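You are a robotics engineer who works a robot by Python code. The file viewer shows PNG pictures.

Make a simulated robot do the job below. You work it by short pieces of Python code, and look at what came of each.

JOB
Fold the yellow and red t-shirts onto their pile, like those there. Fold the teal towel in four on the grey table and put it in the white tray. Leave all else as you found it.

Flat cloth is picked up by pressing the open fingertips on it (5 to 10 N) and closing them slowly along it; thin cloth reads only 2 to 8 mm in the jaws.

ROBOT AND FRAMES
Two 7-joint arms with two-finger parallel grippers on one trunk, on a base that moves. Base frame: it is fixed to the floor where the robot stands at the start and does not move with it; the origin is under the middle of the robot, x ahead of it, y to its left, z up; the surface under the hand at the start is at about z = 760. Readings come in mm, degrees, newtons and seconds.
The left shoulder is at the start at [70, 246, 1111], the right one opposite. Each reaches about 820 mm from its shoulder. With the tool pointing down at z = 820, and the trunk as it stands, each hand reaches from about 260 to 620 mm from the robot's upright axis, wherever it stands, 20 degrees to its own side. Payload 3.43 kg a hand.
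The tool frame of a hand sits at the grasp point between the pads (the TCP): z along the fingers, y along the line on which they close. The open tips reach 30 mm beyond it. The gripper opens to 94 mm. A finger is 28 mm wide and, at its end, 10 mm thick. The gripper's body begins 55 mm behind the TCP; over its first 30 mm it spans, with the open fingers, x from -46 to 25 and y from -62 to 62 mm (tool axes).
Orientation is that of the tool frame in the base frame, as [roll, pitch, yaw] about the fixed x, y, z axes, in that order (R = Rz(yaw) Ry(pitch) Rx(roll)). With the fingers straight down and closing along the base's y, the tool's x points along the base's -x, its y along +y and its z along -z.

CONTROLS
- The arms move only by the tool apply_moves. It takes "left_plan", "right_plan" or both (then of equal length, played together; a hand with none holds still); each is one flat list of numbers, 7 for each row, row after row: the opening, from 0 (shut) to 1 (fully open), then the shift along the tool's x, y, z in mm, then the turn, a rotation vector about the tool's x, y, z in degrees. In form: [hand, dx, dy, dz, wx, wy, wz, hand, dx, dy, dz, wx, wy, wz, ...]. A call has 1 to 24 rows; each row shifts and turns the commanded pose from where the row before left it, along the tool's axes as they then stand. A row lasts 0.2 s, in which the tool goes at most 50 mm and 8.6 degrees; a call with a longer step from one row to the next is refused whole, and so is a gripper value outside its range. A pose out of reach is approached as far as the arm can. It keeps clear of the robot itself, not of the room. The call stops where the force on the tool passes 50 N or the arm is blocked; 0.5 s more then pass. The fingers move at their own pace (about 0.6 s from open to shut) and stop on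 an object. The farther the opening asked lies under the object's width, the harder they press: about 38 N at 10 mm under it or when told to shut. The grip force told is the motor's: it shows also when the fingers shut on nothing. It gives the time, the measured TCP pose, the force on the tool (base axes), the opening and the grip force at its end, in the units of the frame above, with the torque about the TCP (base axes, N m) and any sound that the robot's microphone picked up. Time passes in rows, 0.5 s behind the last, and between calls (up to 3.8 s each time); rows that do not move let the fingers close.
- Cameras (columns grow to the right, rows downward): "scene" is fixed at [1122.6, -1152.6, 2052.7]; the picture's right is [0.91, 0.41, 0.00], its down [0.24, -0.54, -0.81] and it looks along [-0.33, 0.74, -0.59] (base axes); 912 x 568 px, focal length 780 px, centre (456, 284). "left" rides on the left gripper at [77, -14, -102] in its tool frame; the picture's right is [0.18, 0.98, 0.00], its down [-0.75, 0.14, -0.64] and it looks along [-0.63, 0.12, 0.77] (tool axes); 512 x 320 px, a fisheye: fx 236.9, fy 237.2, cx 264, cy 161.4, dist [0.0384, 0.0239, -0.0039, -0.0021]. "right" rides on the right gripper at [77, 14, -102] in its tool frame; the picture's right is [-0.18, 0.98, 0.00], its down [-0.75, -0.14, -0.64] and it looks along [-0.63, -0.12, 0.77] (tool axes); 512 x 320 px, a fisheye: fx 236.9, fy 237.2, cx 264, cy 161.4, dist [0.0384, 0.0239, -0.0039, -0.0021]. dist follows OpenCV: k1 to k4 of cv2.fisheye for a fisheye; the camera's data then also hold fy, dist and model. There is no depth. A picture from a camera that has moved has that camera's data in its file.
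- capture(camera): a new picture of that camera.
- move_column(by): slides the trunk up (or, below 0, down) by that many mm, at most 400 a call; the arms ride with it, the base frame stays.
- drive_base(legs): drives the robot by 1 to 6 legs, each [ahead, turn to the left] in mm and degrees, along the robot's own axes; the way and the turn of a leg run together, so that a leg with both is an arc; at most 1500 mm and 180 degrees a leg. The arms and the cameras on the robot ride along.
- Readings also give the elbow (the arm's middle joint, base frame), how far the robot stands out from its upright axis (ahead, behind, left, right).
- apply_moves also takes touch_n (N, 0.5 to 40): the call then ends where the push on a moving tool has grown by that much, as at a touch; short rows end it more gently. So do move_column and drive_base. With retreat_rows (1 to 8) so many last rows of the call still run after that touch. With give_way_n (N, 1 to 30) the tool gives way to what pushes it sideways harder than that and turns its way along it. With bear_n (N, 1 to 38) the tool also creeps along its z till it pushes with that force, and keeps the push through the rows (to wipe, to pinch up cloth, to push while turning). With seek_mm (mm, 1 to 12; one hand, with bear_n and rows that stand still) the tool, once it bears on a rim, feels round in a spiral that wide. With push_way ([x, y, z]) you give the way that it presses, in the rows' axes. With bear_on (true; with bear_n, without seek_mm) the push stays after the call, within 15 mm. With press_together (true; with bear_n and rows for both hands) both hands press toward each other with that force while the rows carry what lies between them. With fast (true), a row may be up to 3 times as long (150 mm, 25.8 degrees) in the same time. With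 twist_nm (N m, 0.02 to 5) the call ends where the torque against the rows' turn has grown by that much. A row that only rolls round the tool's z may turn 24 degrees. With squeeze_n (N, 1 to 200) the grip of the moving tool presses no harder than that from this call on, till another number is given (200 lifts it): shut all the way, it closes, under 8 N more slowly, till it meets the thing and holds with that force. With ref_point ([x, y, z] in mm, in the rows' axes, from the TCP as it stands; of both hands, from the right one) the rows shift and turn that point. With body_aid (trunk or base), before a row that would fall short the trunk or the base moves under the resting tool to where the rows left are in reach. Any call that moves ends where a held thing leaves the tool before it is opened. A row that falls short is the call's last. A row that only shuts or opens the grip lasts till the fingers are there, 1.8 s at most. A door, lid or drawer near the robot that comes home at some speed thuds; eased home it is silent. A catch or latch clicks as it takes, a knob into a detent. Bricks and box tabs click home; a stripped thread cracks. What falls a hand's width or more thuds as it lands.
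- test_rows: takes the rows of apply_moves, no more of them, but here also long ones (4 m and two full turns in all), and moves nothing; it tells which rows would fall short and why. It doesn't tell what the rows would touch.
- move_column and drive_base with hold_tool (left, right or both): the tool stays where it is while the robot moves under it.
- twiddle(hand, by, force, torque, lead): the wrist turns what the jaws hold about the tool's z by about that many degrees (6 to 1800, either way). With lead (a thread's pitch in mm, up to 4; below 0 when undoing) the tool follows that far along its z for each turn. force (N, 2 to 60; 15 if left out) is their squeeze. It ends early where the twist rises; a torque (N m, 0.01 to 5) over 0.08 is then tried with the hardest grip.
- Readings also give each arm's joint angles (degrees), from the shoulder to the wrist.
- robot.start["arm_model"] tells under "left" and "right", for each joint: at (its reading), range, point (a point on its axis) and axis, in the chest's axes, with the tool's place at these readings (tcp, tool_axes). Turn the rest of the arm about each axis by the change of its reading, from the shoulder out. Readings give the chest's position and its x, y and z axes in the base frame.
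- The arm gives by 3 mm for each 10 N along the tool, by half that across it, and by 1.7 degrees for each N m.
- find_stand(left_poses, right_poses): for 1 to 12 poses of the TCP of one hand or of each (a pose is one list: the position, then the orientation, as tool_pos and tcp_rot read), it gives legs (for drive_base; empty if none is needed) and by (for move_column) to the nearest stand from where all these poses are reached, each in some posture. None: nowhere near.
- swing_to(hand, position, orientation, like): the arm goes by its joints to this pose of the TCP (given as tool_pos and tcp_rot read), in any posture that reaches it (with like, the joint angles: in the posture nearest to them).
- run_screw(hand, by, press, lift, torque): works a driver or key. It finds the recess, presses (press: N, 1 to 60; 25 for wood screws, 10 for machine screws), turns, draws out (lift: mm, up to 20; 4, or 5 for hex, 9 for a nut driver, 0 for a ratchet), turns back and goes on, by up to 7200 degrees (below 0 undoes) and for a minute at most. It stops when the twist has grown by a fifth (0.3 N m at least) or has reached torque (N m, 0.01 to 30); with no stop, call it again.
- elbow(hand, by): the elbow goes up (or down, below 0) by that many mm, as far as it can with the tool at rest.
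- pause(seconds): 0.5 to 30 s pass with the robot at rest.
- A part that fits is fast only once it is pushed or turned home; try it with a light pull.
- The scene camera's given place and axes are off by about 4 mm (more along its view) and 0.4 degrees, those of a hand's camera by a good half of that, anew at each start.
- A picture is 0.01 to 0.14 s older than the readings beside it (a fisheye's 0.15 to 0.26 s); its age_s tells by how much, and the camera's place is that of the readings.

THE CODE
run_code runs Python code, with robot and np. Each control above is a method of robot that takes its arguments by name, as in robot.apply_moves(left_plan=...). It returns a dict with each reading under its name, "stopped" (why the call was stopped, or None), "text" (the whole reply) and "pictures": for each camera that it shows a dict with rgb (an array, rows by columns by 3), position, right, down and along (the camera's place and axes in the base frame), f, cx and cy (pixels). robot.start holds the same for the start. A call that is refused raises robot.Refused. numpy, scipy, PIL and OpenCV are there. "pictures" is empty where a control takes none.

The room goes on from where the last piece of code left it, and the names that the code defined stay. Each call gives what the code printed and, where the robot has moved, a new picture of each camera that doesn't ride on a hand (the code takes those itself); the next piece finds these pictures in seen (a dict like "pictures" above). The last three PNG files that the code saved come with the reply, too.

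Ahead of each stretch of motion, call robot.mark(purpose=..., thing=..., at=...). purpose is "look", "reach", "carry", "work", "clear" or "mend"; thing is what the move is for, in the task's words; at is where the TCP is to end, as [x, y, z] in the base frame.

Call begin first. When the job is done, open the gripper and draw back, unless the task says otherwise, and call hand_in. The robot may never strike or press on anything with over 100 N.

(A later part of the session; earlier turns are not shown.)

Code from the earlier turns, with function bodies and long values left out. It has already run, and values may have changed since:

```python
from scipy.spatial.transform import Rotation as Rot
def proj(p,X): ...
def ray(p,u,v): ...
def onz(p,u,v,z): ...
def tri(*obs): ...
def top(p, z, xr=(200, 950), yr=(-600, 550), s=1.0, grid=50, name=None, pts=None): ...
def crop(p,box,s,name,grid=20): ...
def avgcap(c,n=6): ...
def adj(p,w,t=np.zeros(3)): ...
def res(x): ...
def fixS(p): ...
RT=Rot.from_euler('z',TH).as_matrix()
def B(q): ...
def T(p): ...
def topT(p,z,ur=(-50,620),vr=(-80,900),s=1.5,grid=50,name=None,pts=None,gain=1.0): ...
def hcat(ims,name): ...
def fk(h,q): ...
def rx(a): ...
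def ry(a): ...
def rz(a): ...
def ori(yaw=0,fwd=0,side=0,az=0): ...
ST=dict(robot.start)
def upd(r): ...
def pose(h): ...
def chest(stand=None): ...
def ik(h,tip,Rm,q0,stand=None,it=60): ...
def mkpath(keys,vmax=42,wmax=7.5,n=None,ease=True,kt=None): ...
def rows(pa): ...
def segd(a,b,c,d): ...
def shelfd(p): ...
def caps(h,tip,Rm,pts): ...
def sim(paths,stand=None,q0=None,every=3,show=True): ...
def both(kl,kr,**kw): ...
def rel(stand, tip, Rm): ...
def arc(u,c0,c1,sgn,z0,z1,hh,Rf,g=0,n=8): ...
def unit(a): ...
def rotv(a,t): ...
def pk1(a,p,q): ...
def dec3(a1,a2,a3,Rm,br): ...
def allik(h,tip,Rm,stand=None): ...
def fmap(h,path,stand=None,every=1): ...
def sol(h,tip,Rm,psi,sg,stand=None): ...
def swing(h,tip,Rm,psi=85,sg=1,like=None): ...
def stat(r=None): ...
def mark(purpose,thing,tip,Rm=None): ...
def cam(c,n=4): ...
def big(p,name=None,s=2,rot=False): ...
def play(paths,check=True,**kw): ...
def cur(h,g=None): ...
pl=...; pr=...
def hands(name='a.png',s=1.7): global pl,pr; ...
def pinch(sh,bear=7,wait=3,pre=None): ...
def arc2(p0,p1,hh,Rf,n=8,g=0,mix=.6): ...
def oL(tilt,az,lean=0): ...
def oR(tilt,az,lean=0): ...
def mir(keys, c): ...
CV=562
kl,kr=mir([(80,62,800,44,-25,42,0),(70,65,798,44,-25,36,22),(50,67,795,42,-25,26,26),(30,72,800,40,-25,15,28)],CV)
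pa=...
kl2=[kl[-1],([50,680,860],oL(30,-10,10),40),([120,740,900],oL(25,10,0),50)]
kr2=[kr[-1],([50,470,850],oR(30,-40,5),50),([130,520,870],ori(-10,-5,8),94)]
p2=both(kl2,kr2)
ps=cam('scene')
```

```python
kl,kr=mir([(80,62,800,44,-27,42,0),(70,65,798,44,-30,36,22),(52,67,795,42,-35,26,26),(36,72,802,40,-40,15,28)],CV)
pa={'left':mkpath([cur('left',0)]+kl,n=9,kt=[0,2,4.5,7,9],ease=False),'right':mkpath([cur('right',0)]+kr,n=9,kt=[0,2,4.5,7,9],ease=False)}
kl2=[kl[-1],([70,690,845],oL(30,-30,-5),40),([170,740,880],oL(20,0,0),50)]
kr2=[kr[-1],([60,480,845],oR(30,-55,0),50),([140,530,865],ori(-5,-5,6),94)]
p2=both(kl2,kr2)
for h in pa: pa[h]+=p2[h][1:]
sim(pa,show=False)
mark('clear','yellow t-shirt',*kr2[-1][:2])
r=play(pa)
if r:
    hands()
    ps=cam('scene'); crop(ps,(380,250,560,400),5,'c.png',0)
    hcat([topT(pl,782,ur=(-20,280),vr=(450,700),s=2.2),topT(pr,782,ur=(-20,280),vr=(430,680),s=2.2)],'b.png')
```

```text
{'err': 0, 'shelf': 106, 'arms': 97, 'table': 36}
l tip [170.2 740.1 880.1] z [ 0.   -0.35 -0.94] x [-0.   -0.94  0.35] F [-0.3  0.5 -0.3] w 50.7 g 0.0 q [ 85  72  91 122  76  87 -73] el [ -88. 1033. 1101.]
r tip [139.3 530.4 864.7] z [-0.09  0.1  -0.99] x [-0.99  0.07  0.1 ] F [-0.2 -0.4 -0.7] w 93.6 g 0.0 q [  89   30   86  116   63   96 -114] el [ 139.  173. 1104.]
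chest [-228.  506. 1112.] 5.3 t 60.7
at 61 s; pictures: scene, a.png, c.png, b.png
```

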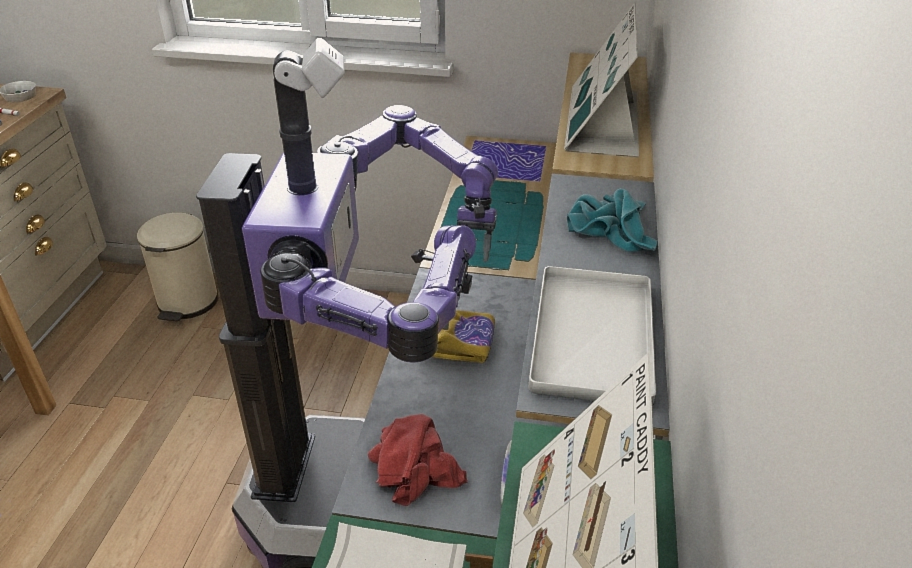

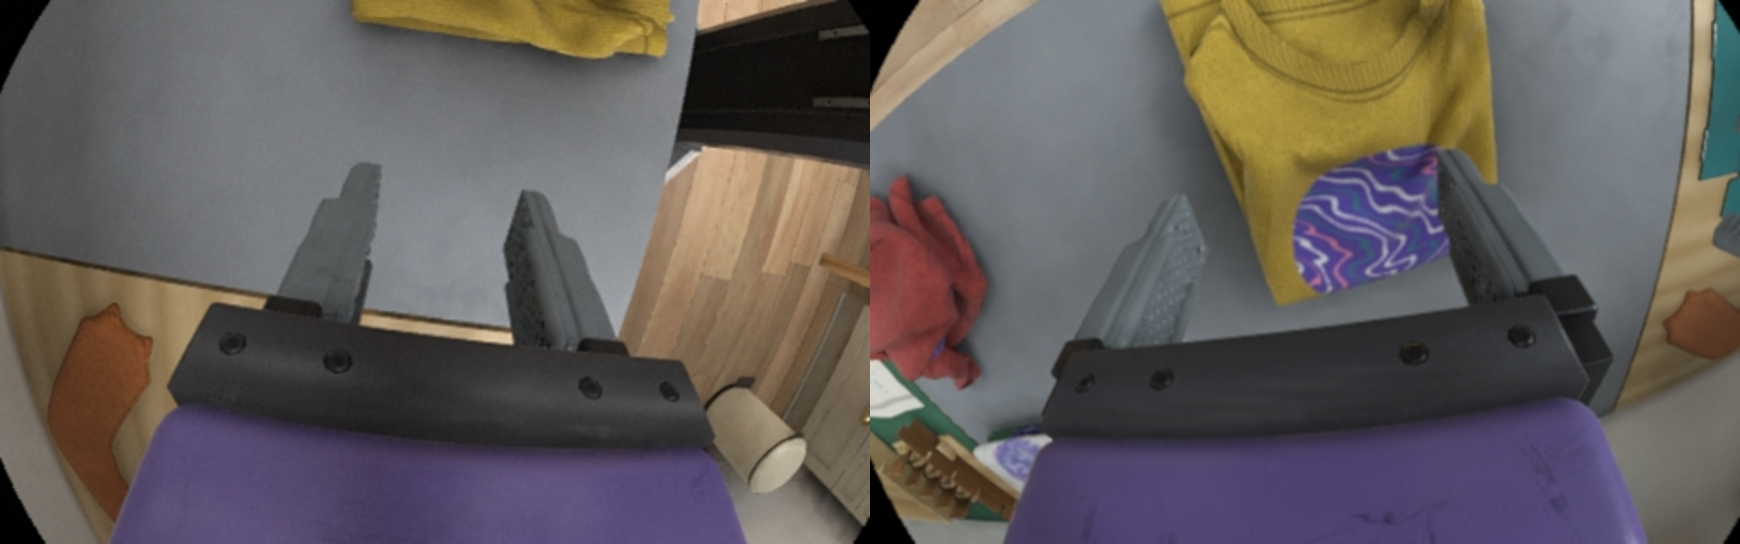

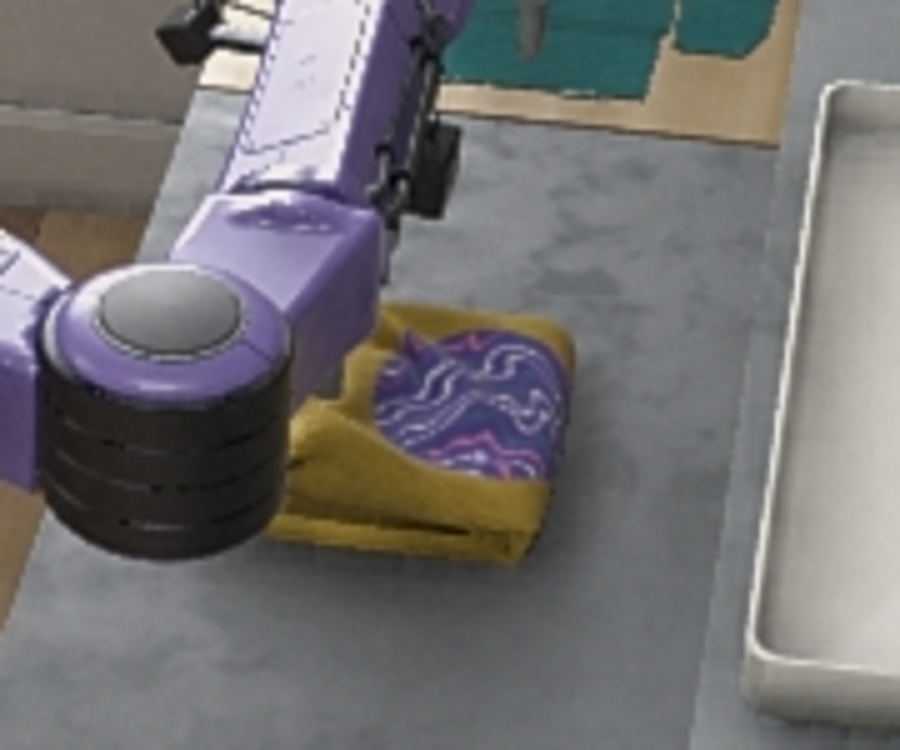

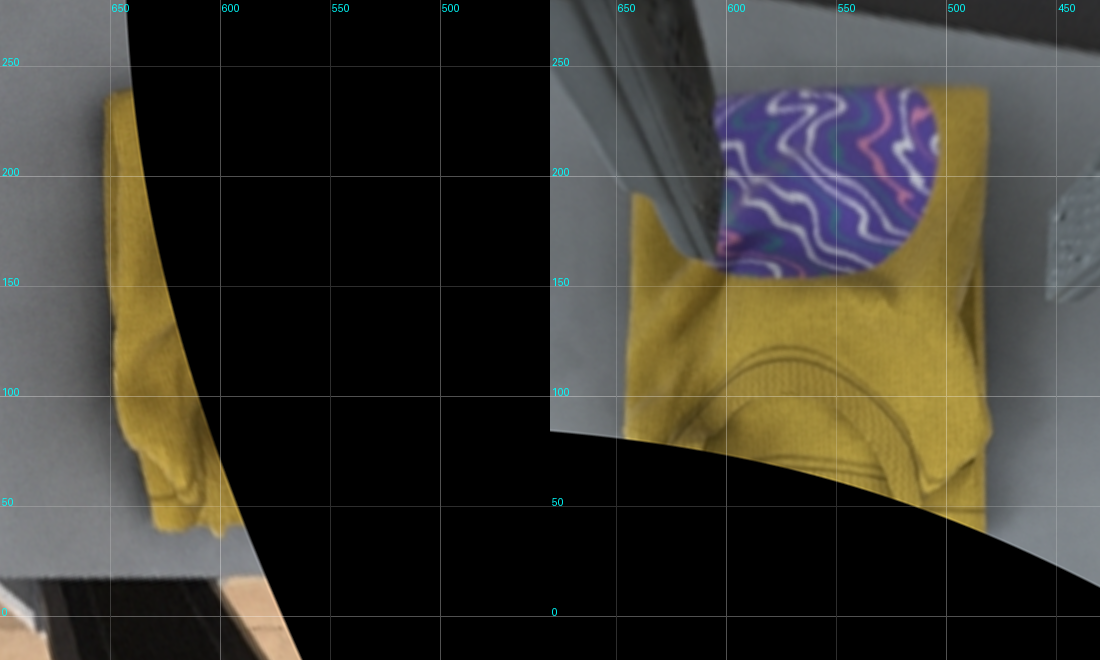

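```python
kr=[cur('right'),([142,564,815],ori(0),94),([142,564,774],ori(0),94)]
mark('reach','yellow t-shirt',*kr[-1][:2])
r=play({'right':mkpath(kr,vmax=25)})
r=upd(robot.apply_moves(right_plan=[1,0,0,0,0,0,0]*5,bear_n=4.5)); stat(r); print(ST['right_ft_torque'])
pA=cam('right')
t0,Ra=pose('right')
mark('work','yellow t-shirt',[200,410,t0[2]])
r=play({'right':mkpath([(t0,ori(0),94),(t0+[12,-20,0],ori(-28),94)],wmax=5.5)},bear_n=4.5)
hands()
ps=cam('scene'); crop(ps,(380,280,560,400),5,'c.png',0)
hcat([big(pA,None,1.7),big(pr,None,1.7)],'b.png')
```

```text
l tip [170.1 740.2 879.9] z [ 0.   -0.35 -0.94] x [-0.   -0.94  0.35] F [-0.   0.2 -0.7] w 50.7 g 0.0 q [ 85  72  91 122  76  87 -73] el [ -88. 1033. 1102.]
r tip [142.5 564.7 774.6] z [ 0.    0.01 -1.  ] x [-1. -0. -0.] F [-0.4 -0.1  1. ] w 93.6 g 0.1 q [  84   17   77  106   52   92 -110] el [ 151.  237. 1074.]
chest [-228.  506. 1112.] 5.3 t 62.2
l tip [170.  740.2 879.9] z [ 0.   -0.35 -0.94] x [-0.   -0.94  0.35] F [-0.3  0.4 -0.9] w 50.7 g 0.1 q [ 85  72  91 122  76  87 -73] el [ -88. 1033. 1101.]
r tip [142.4 564.6 771.6] z [ 0.    0.01 -1.  ] x [-1. -0. -0.] F [-0.5 -0.1  2.3] w 93.6 g 0.1 q [  83   17   76  106   52   92 -110] el [ 150.  237. 1072.]
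chest [-229.  506. 1112.] 5.3 t 63.9
[-0.06, -0.1, 0.06]
l tip [169.9 740.2 879.9] z [ 0.   -0.35 -0.94] x [-0.   -0.94  0.35] F [-0.2  0.3 -0.6] w 50.7 g 0.1 q [ 85  72  91 122  76  87 -73] el [ -88. 1033. 1101.]
r tip [153.9 545.2 770.4] z [ 0.  0. -1.] x [-0.89  0.46 -0.  ] F [0.2 1.2 3.7] w 93.6 g 0.0 q [ 81  21  79 107  49  94 -87] el [ 146.  217. 1062.]
chest [-229.  506. 1112.] 5.3 t 65.9
at 66 s; pictures: scene, a.png, c.png, b.png
```

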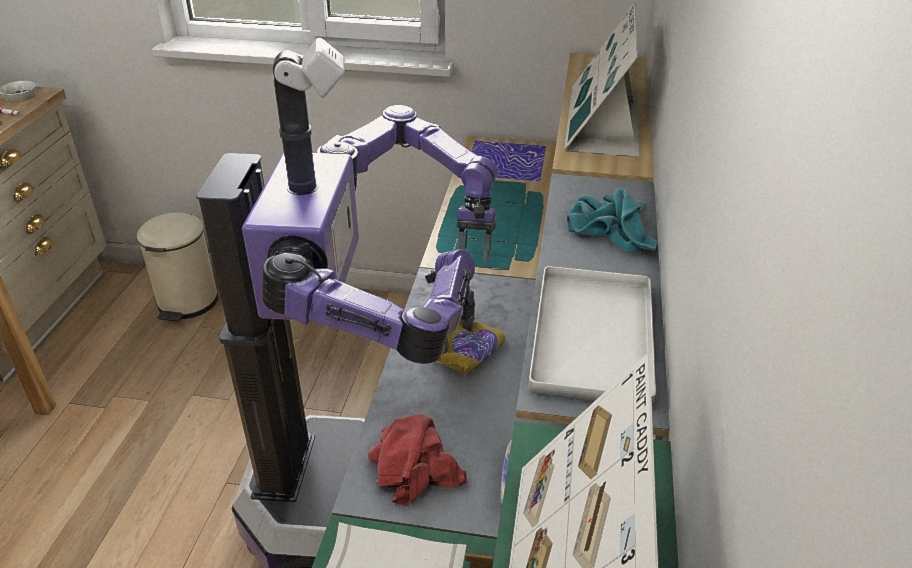

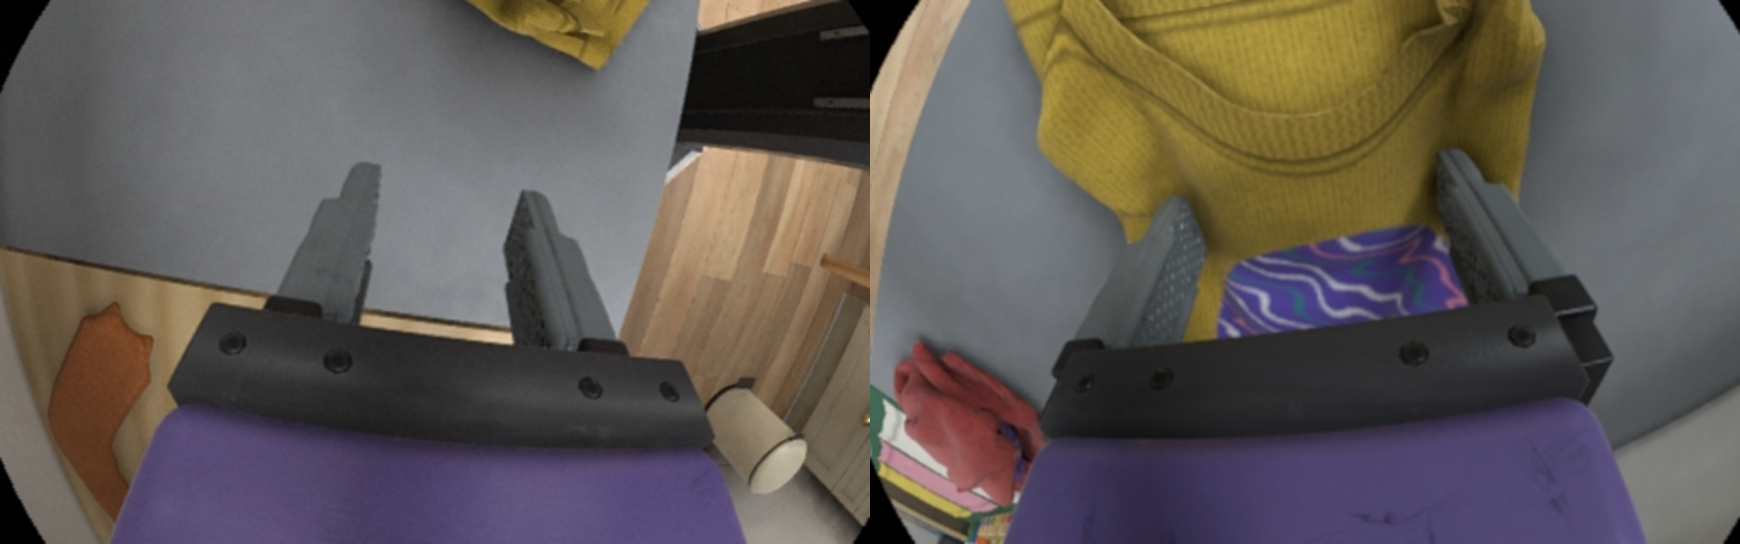

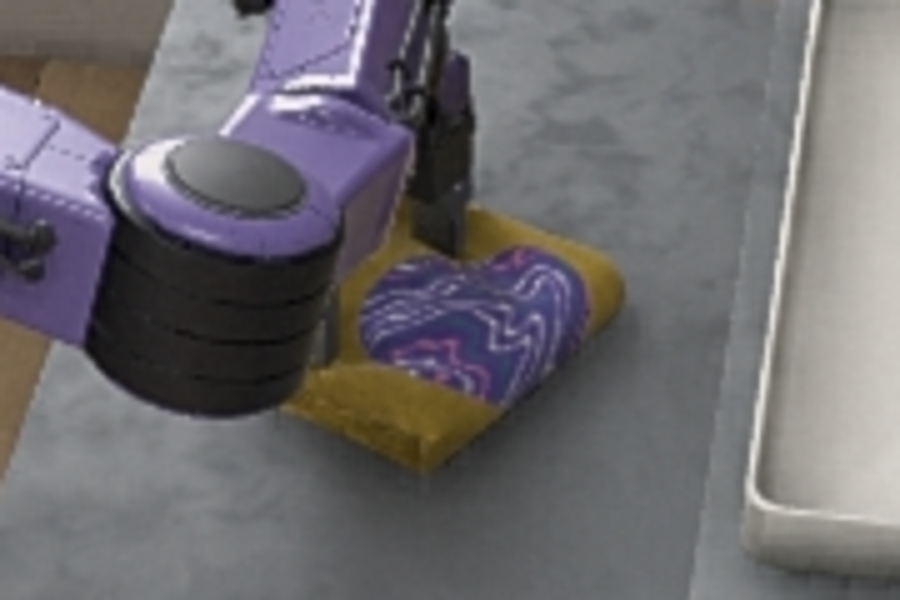

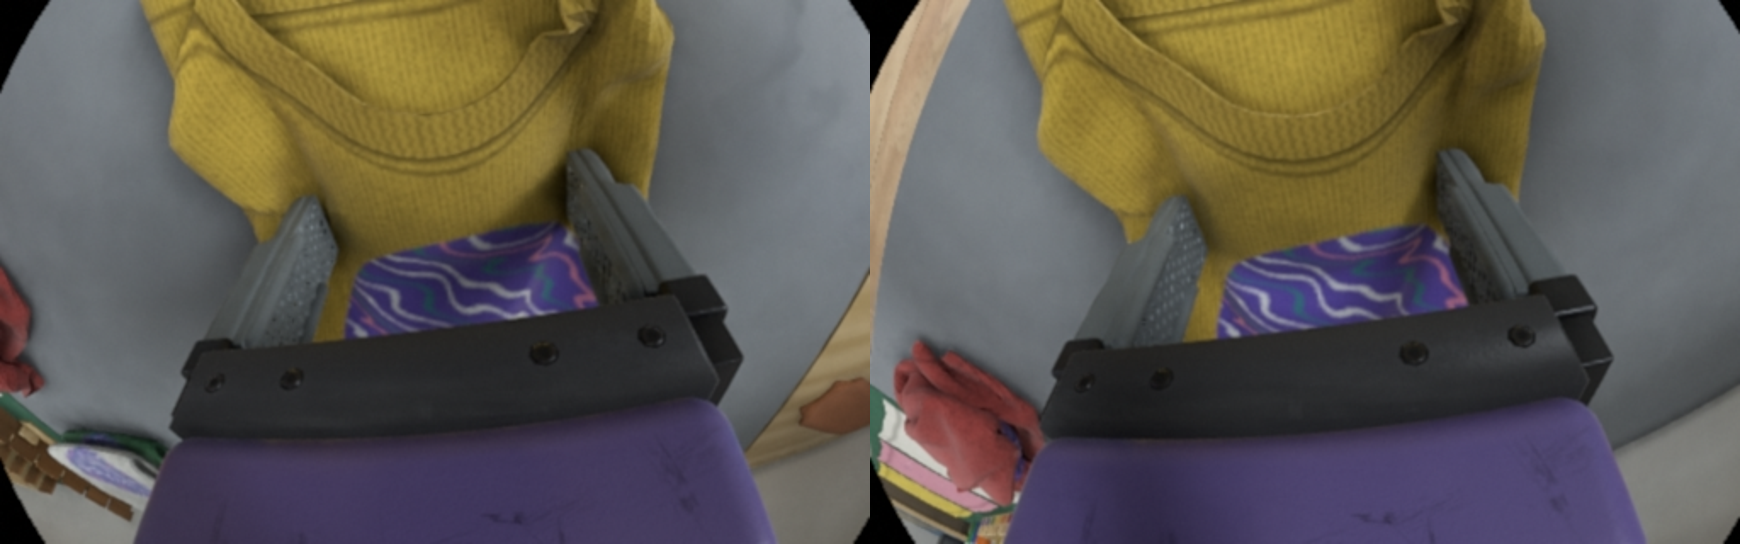

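```python
t0,Ra=pose('right')
ks=[(t0,Ra,94),([175,490,t0[2]],ori(-100),94),([190,412,t0[2]],ori(-180),94)]
pa={'right':mkpath(ks,wmax=7.4,kt=[0,72,152])}; sim(pa,show=False); print(len(pa['right']))
mark('work','yellow t-shirt',*ks[-1][:2])
r=play(pa,bear_n=4)
hands()
ps=cam('scene'); crop(ps,(380,320,560,440),5,'c.png',0)
```

```text
{'err': 0, 'shelf': 107, 'arms': 83, 'table': 65}
21
l tip [169.8 740.4 880. ] z [ 0.   -0.35 -0.94] x [-0.   -0.94  0.35] F [-0.1  0.2 -0.4] w 50.7 g 0.0 q [ 85  72  91 122  76  87 -73] el [ -88. 1033. 1101.]
r tip [189.6 412.  769.4] z [-0.  0. -1.] x [ 1. -0. -0.] F [-0.3  0.8  4.7] w 93.3 g 0.1 q [ 62  47  98 117  34 106  41] el [  77.   96. 1013.]
chest [-229.  506. 1112.] 5.3 t 70.6
at 71 s; pictures: scene, a.png, c.png
```

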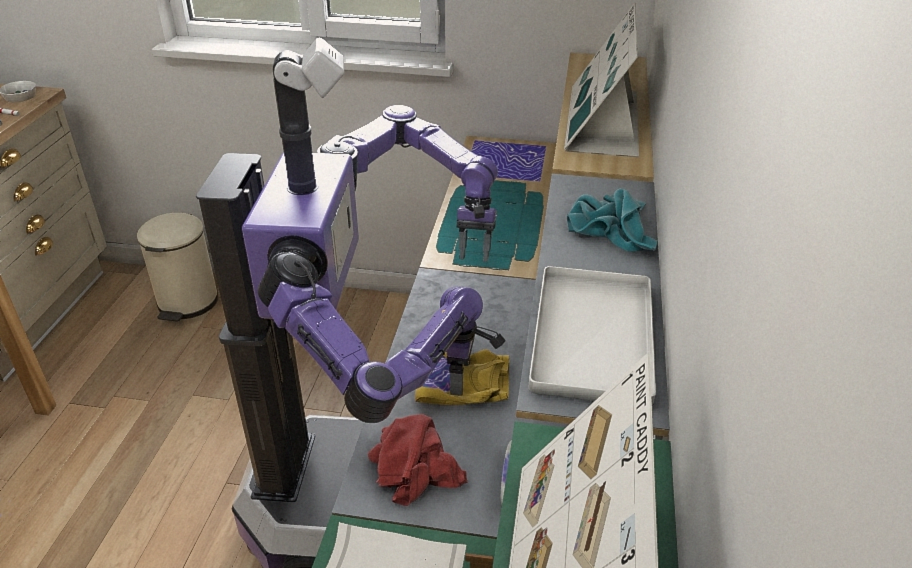

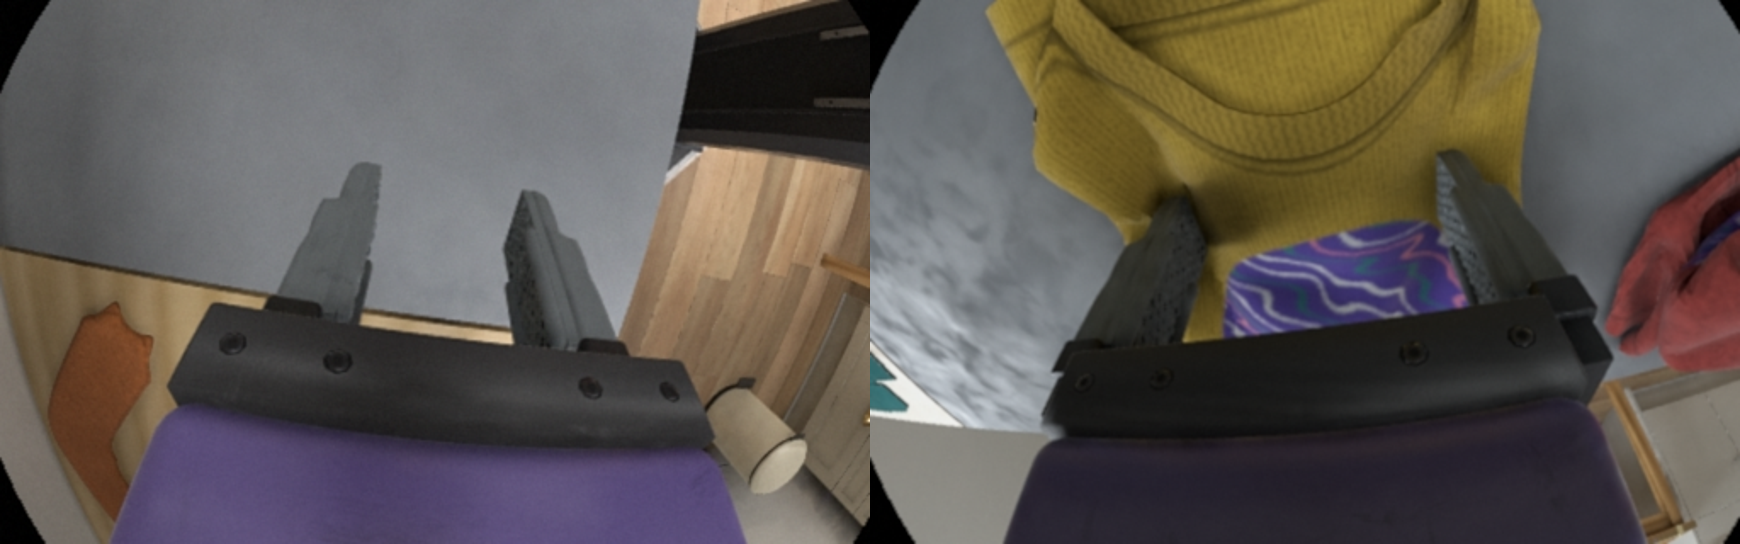

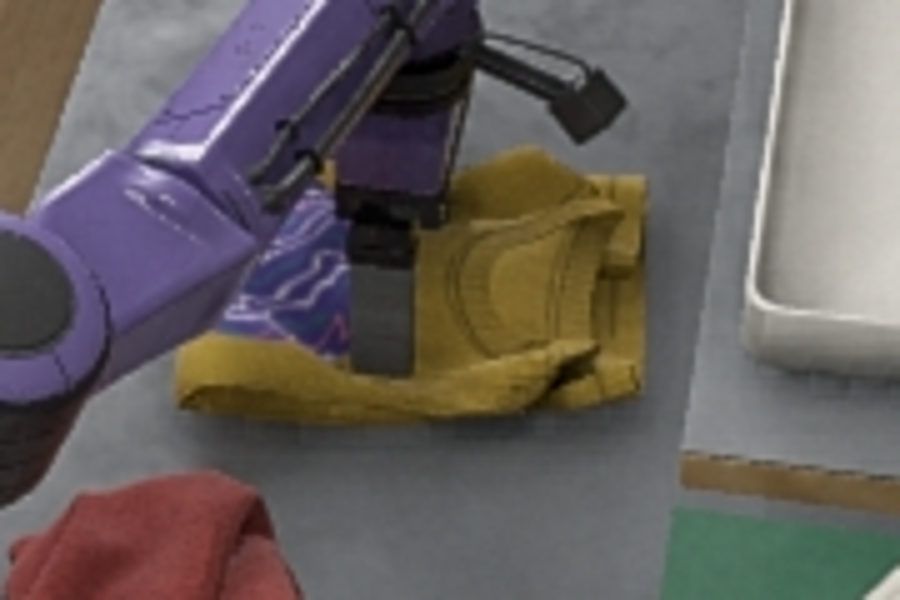

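```python
CV=412
kl,kr=mir([(262,62,835,35,5,0,56)],CV)
pa=both([cur('left'),([230,600,870],oL(28,3),56)]+kl,[cur('right'),(pose('right')[0]+[0,0,35],ori(-176),94),([225,380,835],oR(18,50),70)]+kr)
sim(pa,show=False)
mark('reach','yellow t-shirt',*kl[-1][:2])
r=play(pa)
hands()
hcat([topT(pl,778,ur=(120,340),vr=(310,520),s=3.6),topT(pr,778,ur=(120,340),vr=(310,520),s=3.6)],'b.png')
```

```text
{'err': 0, 'shelf': 40, 'arms': 108, 'table': 64}
l tip [262.  473.6 833.7] z [ 0.05 -0.57 -0.82] x [ 0.07 -0.82  0.57] F [ 0.2  1.1 -0.5] w 56.7 g 0.1 q [ 73  26  95  94  72  66 -45] el [  70.  881. 1033.]
r tip [262.  348.4 833.6] z [ 0.05  0.57 -0.82] x [0.08 0.81 0.58] F [-0.7 -0.7  0.4] w 57.0 g 0.0 q [ 62  72 106 112  86  67 -68] el [  -6.   11. 1063.]
chest [-228.  506. 1110.] 5.3 t 73.7
at 74 s; pictures: scene, a.png, b.png
```

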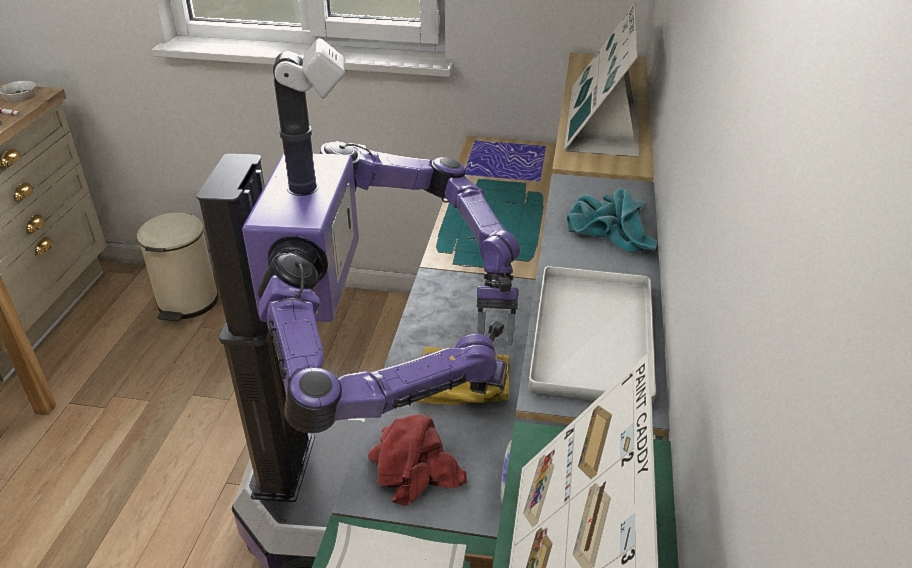

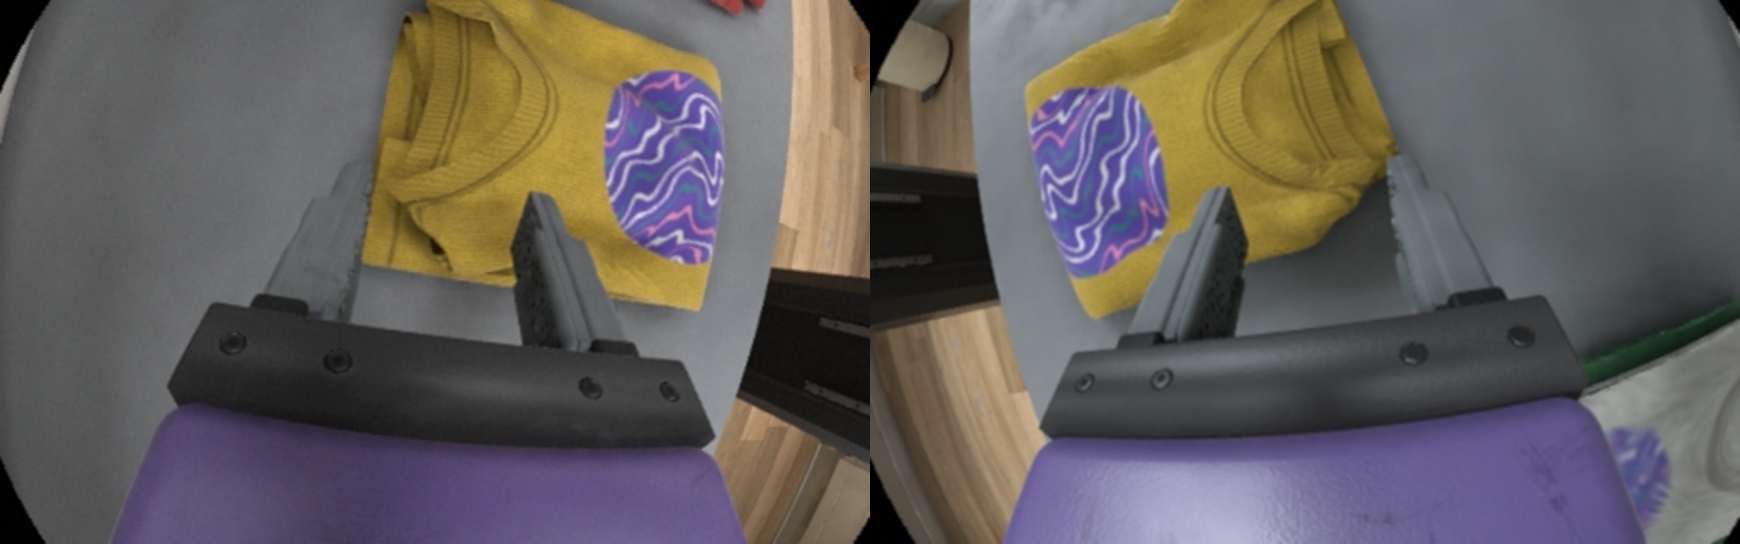

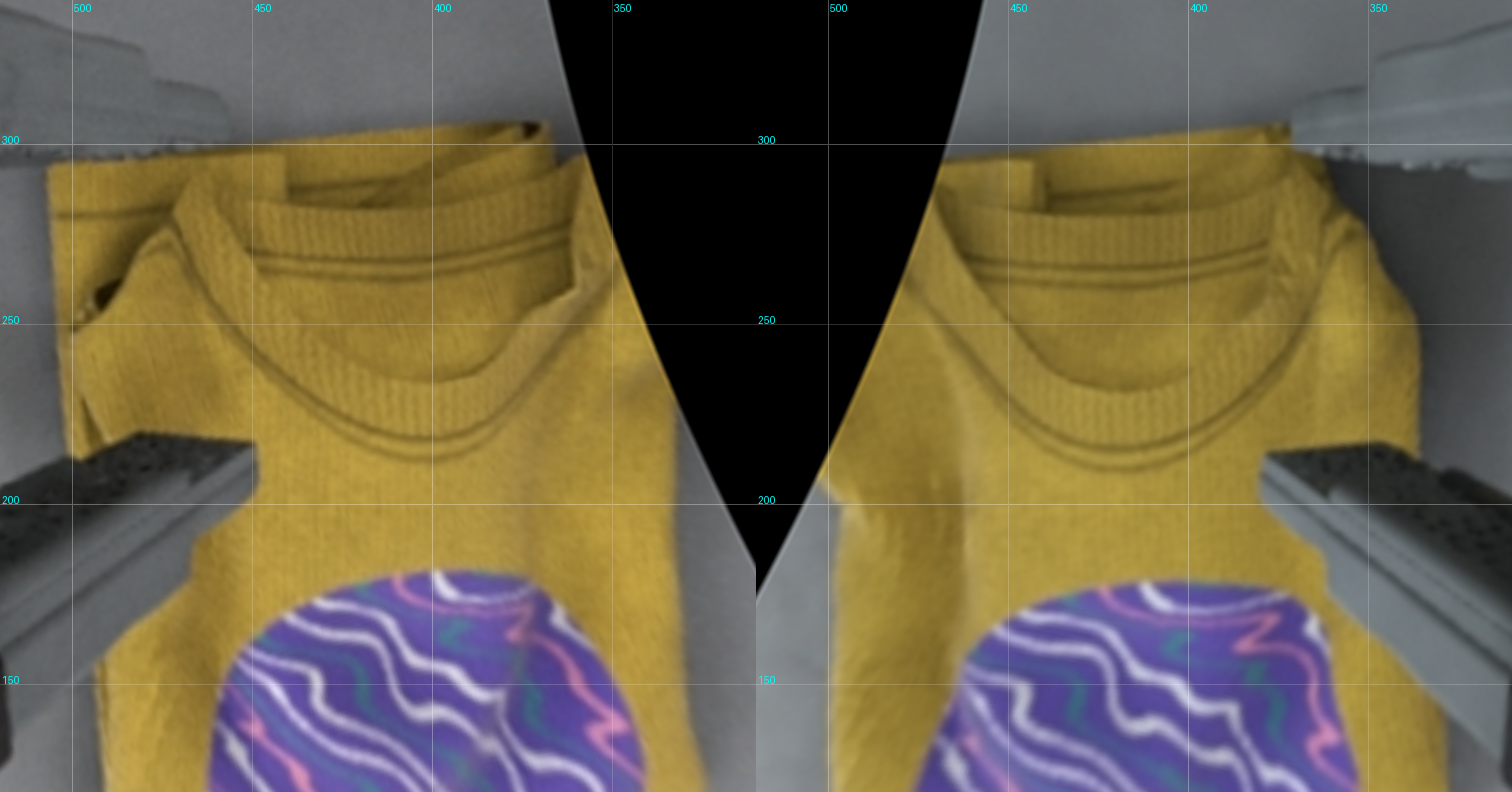

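```python
kl=[cur('left'),([258,472,800],oL(28,4,-4),54),([258,471,777],oL(28,4,-4),54)]
kr=[cur('right'),([268,383,800],oR(28,-6,-4),54),([268,384,777],oR(28,-6,-4),54)]
pa=both(kl,kr,vmax=18); sim(pa,show=False)
mark('reach','yellow t-shirt',*kl[-1][:2])
r=play(pa)
r=upd(robot.apply_moves(left_plan=[54/94,0,0,0,0,0,0]*4,right_plan=[54/94,0,0,0,0,0,0]*4,bear_n=9)); stat(r)
print(np.array(ST['left_ft_torque'])@RT,np.array(ST['right_ft_torque'])@RT)
hands()
```

```text
{'err': 0, 'shelf': 29, 'arms': 31, 'table': 60}
l tip [257.9 471.  777.9] z [-0.03 -0.47 -0.88] x [ 0.09 -0.88  0.47] F [0.2 0.7 0.1] w 53.7 g 0.1 q [ 72  20  90  85  72  70 -49] el [  81.  850. 1024.]
r tip [267.3 383.9 777. ] z [-0.11  0.46 -0.88] x [-0.06  0.88  0.46] F [-0.8 -0.7  1. ] w 54.0 g 0.0 q [ 64  57 100 100  77  78 -76] el [  51.   57. 1034.]
chest [-228.  506. 1110.] 5.3 t 75.4
l tip [257.9 467.7 772.5] z [-0.03 -0.47 -0.88] x [ 0.09 -0.88  0.47] F [0.3 2.8 5.7] w 53.7 g 0.1 q [ 72  19  89  84  72  69 -49] el [  81.  846. 1022.]
r tip [267.  386.7 772.5] z [-0.11  0.46 -0.88] x [-0.06  0.88  0.46] F [-0.2 -2.5  5.7] w 54.0 g 0.0 q [ 64  56 100  99  77  77 -76] el [  52.   60. 1032.]
chest [-229.  506. 1110.] 5.3 t 76.5
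[-0.07030109  0.00759977  0.01      ] [ 0.03382065 -0.02926028 -0.02      ]
at 77 s; pictures: scene, a.png
```

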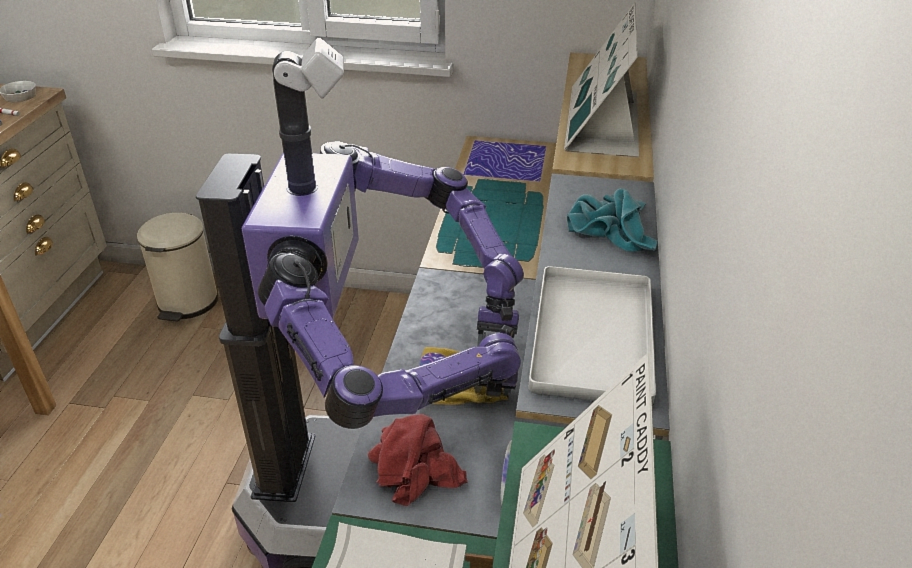

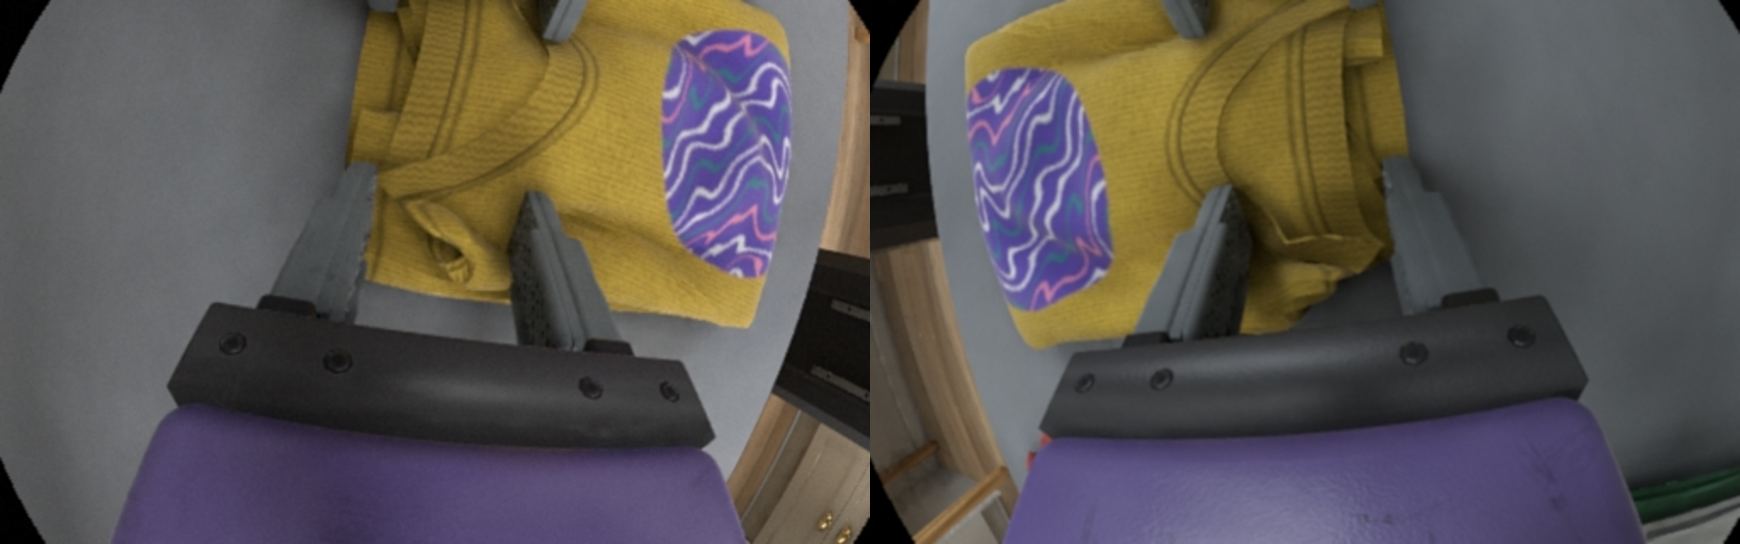

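```python
mark('work','yellow t-shirt',[238,468,772])
r=pinch({'left':[-19,0,1],'right':[-19,0,1]},wait=1,bear=9); hands()
ps=cam('scene'); crop(ps,(380,320,560,440),5,'c.png',0)
```

```text
l tip [240.2 465.3 773.1] z [-0.03 -0.48 -0.88] x [ 0.1  -0.88  0.47] F [ 4.   0.7 10.2] w 9.0 g 38.4 q [ 72  20  89  89  70  68 -45] el [  78.  855. 1021.]
r tip [248.1 389.  772.8] z [-0.1   0.46 -0.88] x [-0.06  0.88  0.47] F [ 1.8 -0.9  9. ] w 8.4 g 9.7 q [ 63  58  99 104  76  75 -73] el [  44.   51. 1034.]
chest [-229.  506. 1110.] 5.3 t 79.0
at 79 s; pictures: scene, a.png, c.png
```

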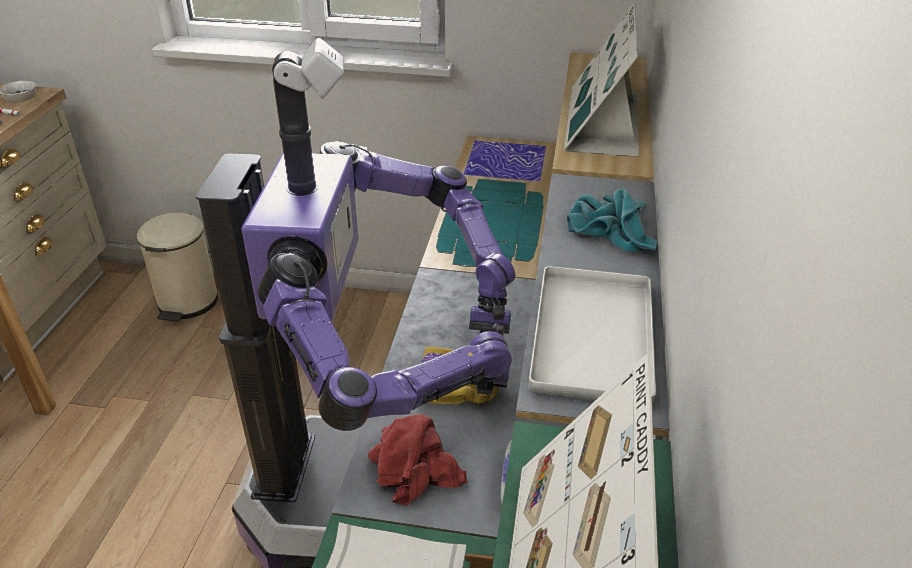

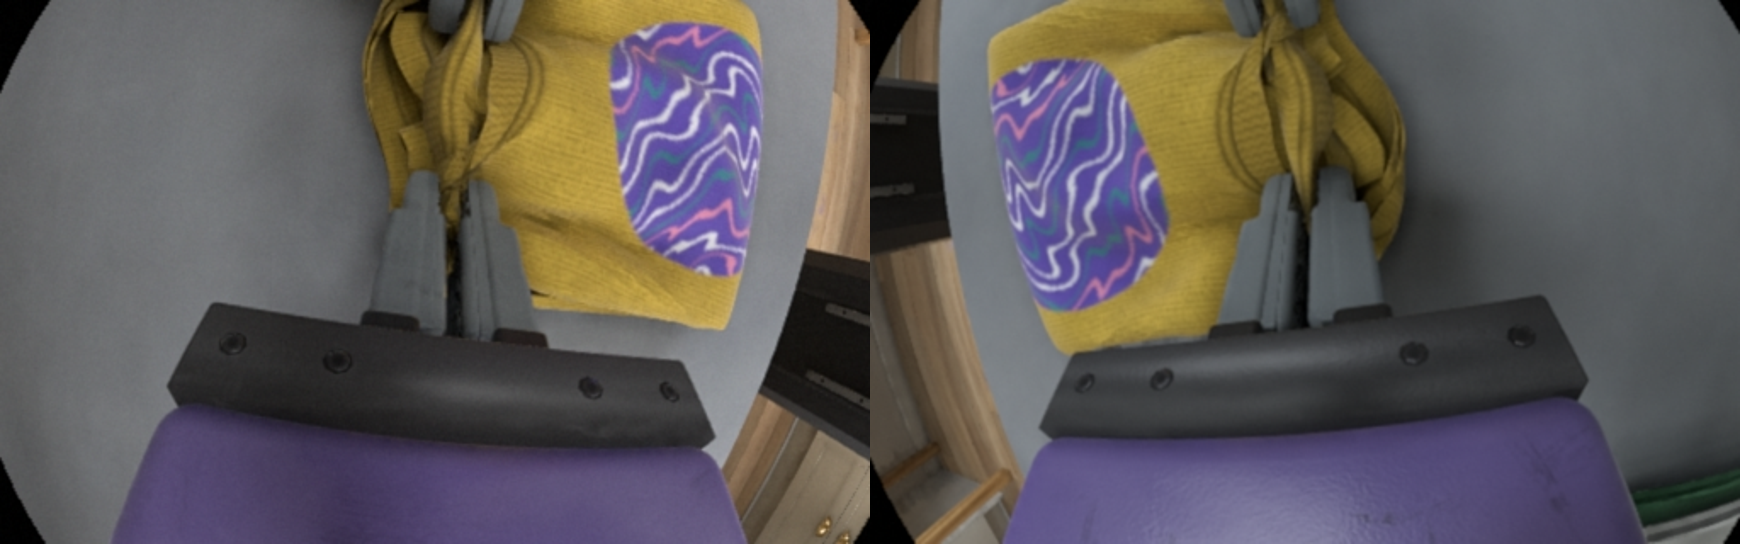

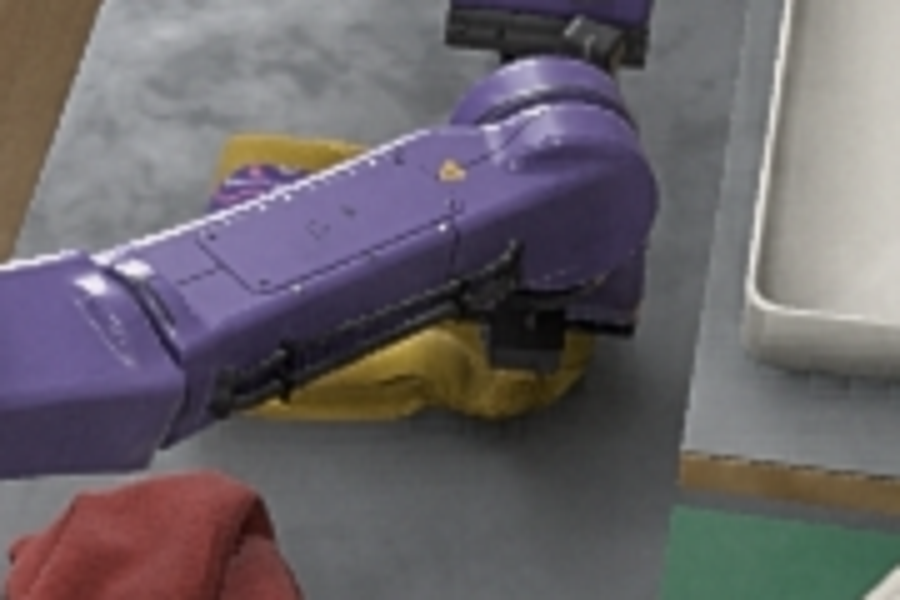

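```python
def grab():
    (a,Ra),(b,Rb)=pose('left'),pose('right'); M=(a+b)/2
    return dict(M=M,a=a-M,b=b-M,Ra=Ra,Rb=Rb)
def pair(G,keys,g=0):
    # keys: (M, az, lean, extra tilt, extra spread[, toe])
    kl=[];kr=[]
    for k in keys:
        M,az,lean,dt,sp=k[:5]; toe=k[5] if len(k)>5 else 0
        Q=rz(az); Ln=ry(-lean); M=np.asarray(M,float)
        kl.append((M+Q@(G['a']+[0,sp,0]),Q@rz(toe)@Ln@rx(-dt)@G['Ra'],g)); kr.append((M+Q@(G['b']-[0,sp,0]),Q@rz(-toe)@Ln@rx(dt)@G['Rb'],g))
    return kl,kr
def both2(kl,kr,vmax=42,wmax=7.5):
    def dd(k):
        Pk=np.array([x[0] for x in k],float); Rk=Rot.from_matrix([x[1] for x in k])
        return np.maximum(np.linalg.norm(np.diff(Pk,axis=0),axis=1)/vmax,np.degrees((Rk[1:]*Rk[:-1].inv()).magnitude())/wmax)
    kt=np.r_[0,np.cumsum(np.maximum(np.maximum(dd(kl),dd(kr)),.3))]
    return both(kl,kr,vmax=vmax,wmax=wmax,kt=kt)
G=grab(); print(G['M'])
kl,kr=pair(G,[(G['M'],0,0,0,0),(G['M']+[-15,0,70],0,15,4,2),([225,415,900],5,28,8,4),([235,395,985],12,34,12,4)])
pa=both2(kl,kr,vmax=32); q=sim(pa,show=False)
stand=(-112,473,-15.7,1111)
c,Rc=chest(); c2,Rc2=chest(stand)
fut={h:[(c2+Rc2@Rc.T@(pa[h][-1][0]-c),Rc2@Rc.T@pa[h][-1][1],0)] for h in pa}; print([fut[h][0][0].round() for h in fut]); sim(fut,stand,q)
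mark('carry','yellow t-shirt',*kl[-1][:2])
r=play(pa); hands()
ps=cam('scene'); crop(ps,(380,280,560,440),5,'c.png',0)
```

```text
[244.15980337 427.16648665 772.94700736]
{'err': 0, 'shelf': 58, 'arms': 21, 'table': 56}
[array([284., 245., 985.]), array([279., 161., 985.])]
 0 l e0 q[ 87  28  95 123  33  71  -7] el[ 311  722 1099] sh-18 | r e0 q[ 70  84 116 124  98  66 -99] el[-133  -73 1103] sh49 | arms 70
{'err': 0, 'shelf': -18, 'arms': 70, 'table': 239}
l tip [221.4 434.3 979.9] z [ 0.53 -0.55 -0.65] x [-0.12 -0.8   0.59] F [ 1.4  0.3 -1.4] w 8.1 g 38.2 q [ 86  27  95 123  32  71  -7] el [  77.  890. 1096.]
r tip [248.4 354.9 980.9] z [ 0.2   0.69 -0.7 ] x [-0.56  0.66  0.5 ] F [-1.7  0.5  0.1] w 4.8 g 38.4 q [ 73  84 112 124  98  65 -99] el [ -52.  -11. 1105.]
chest [-228.  506. 1112.] 5.3 t 81.2
at 83 s; pictures: scene, a.png, c.png
```

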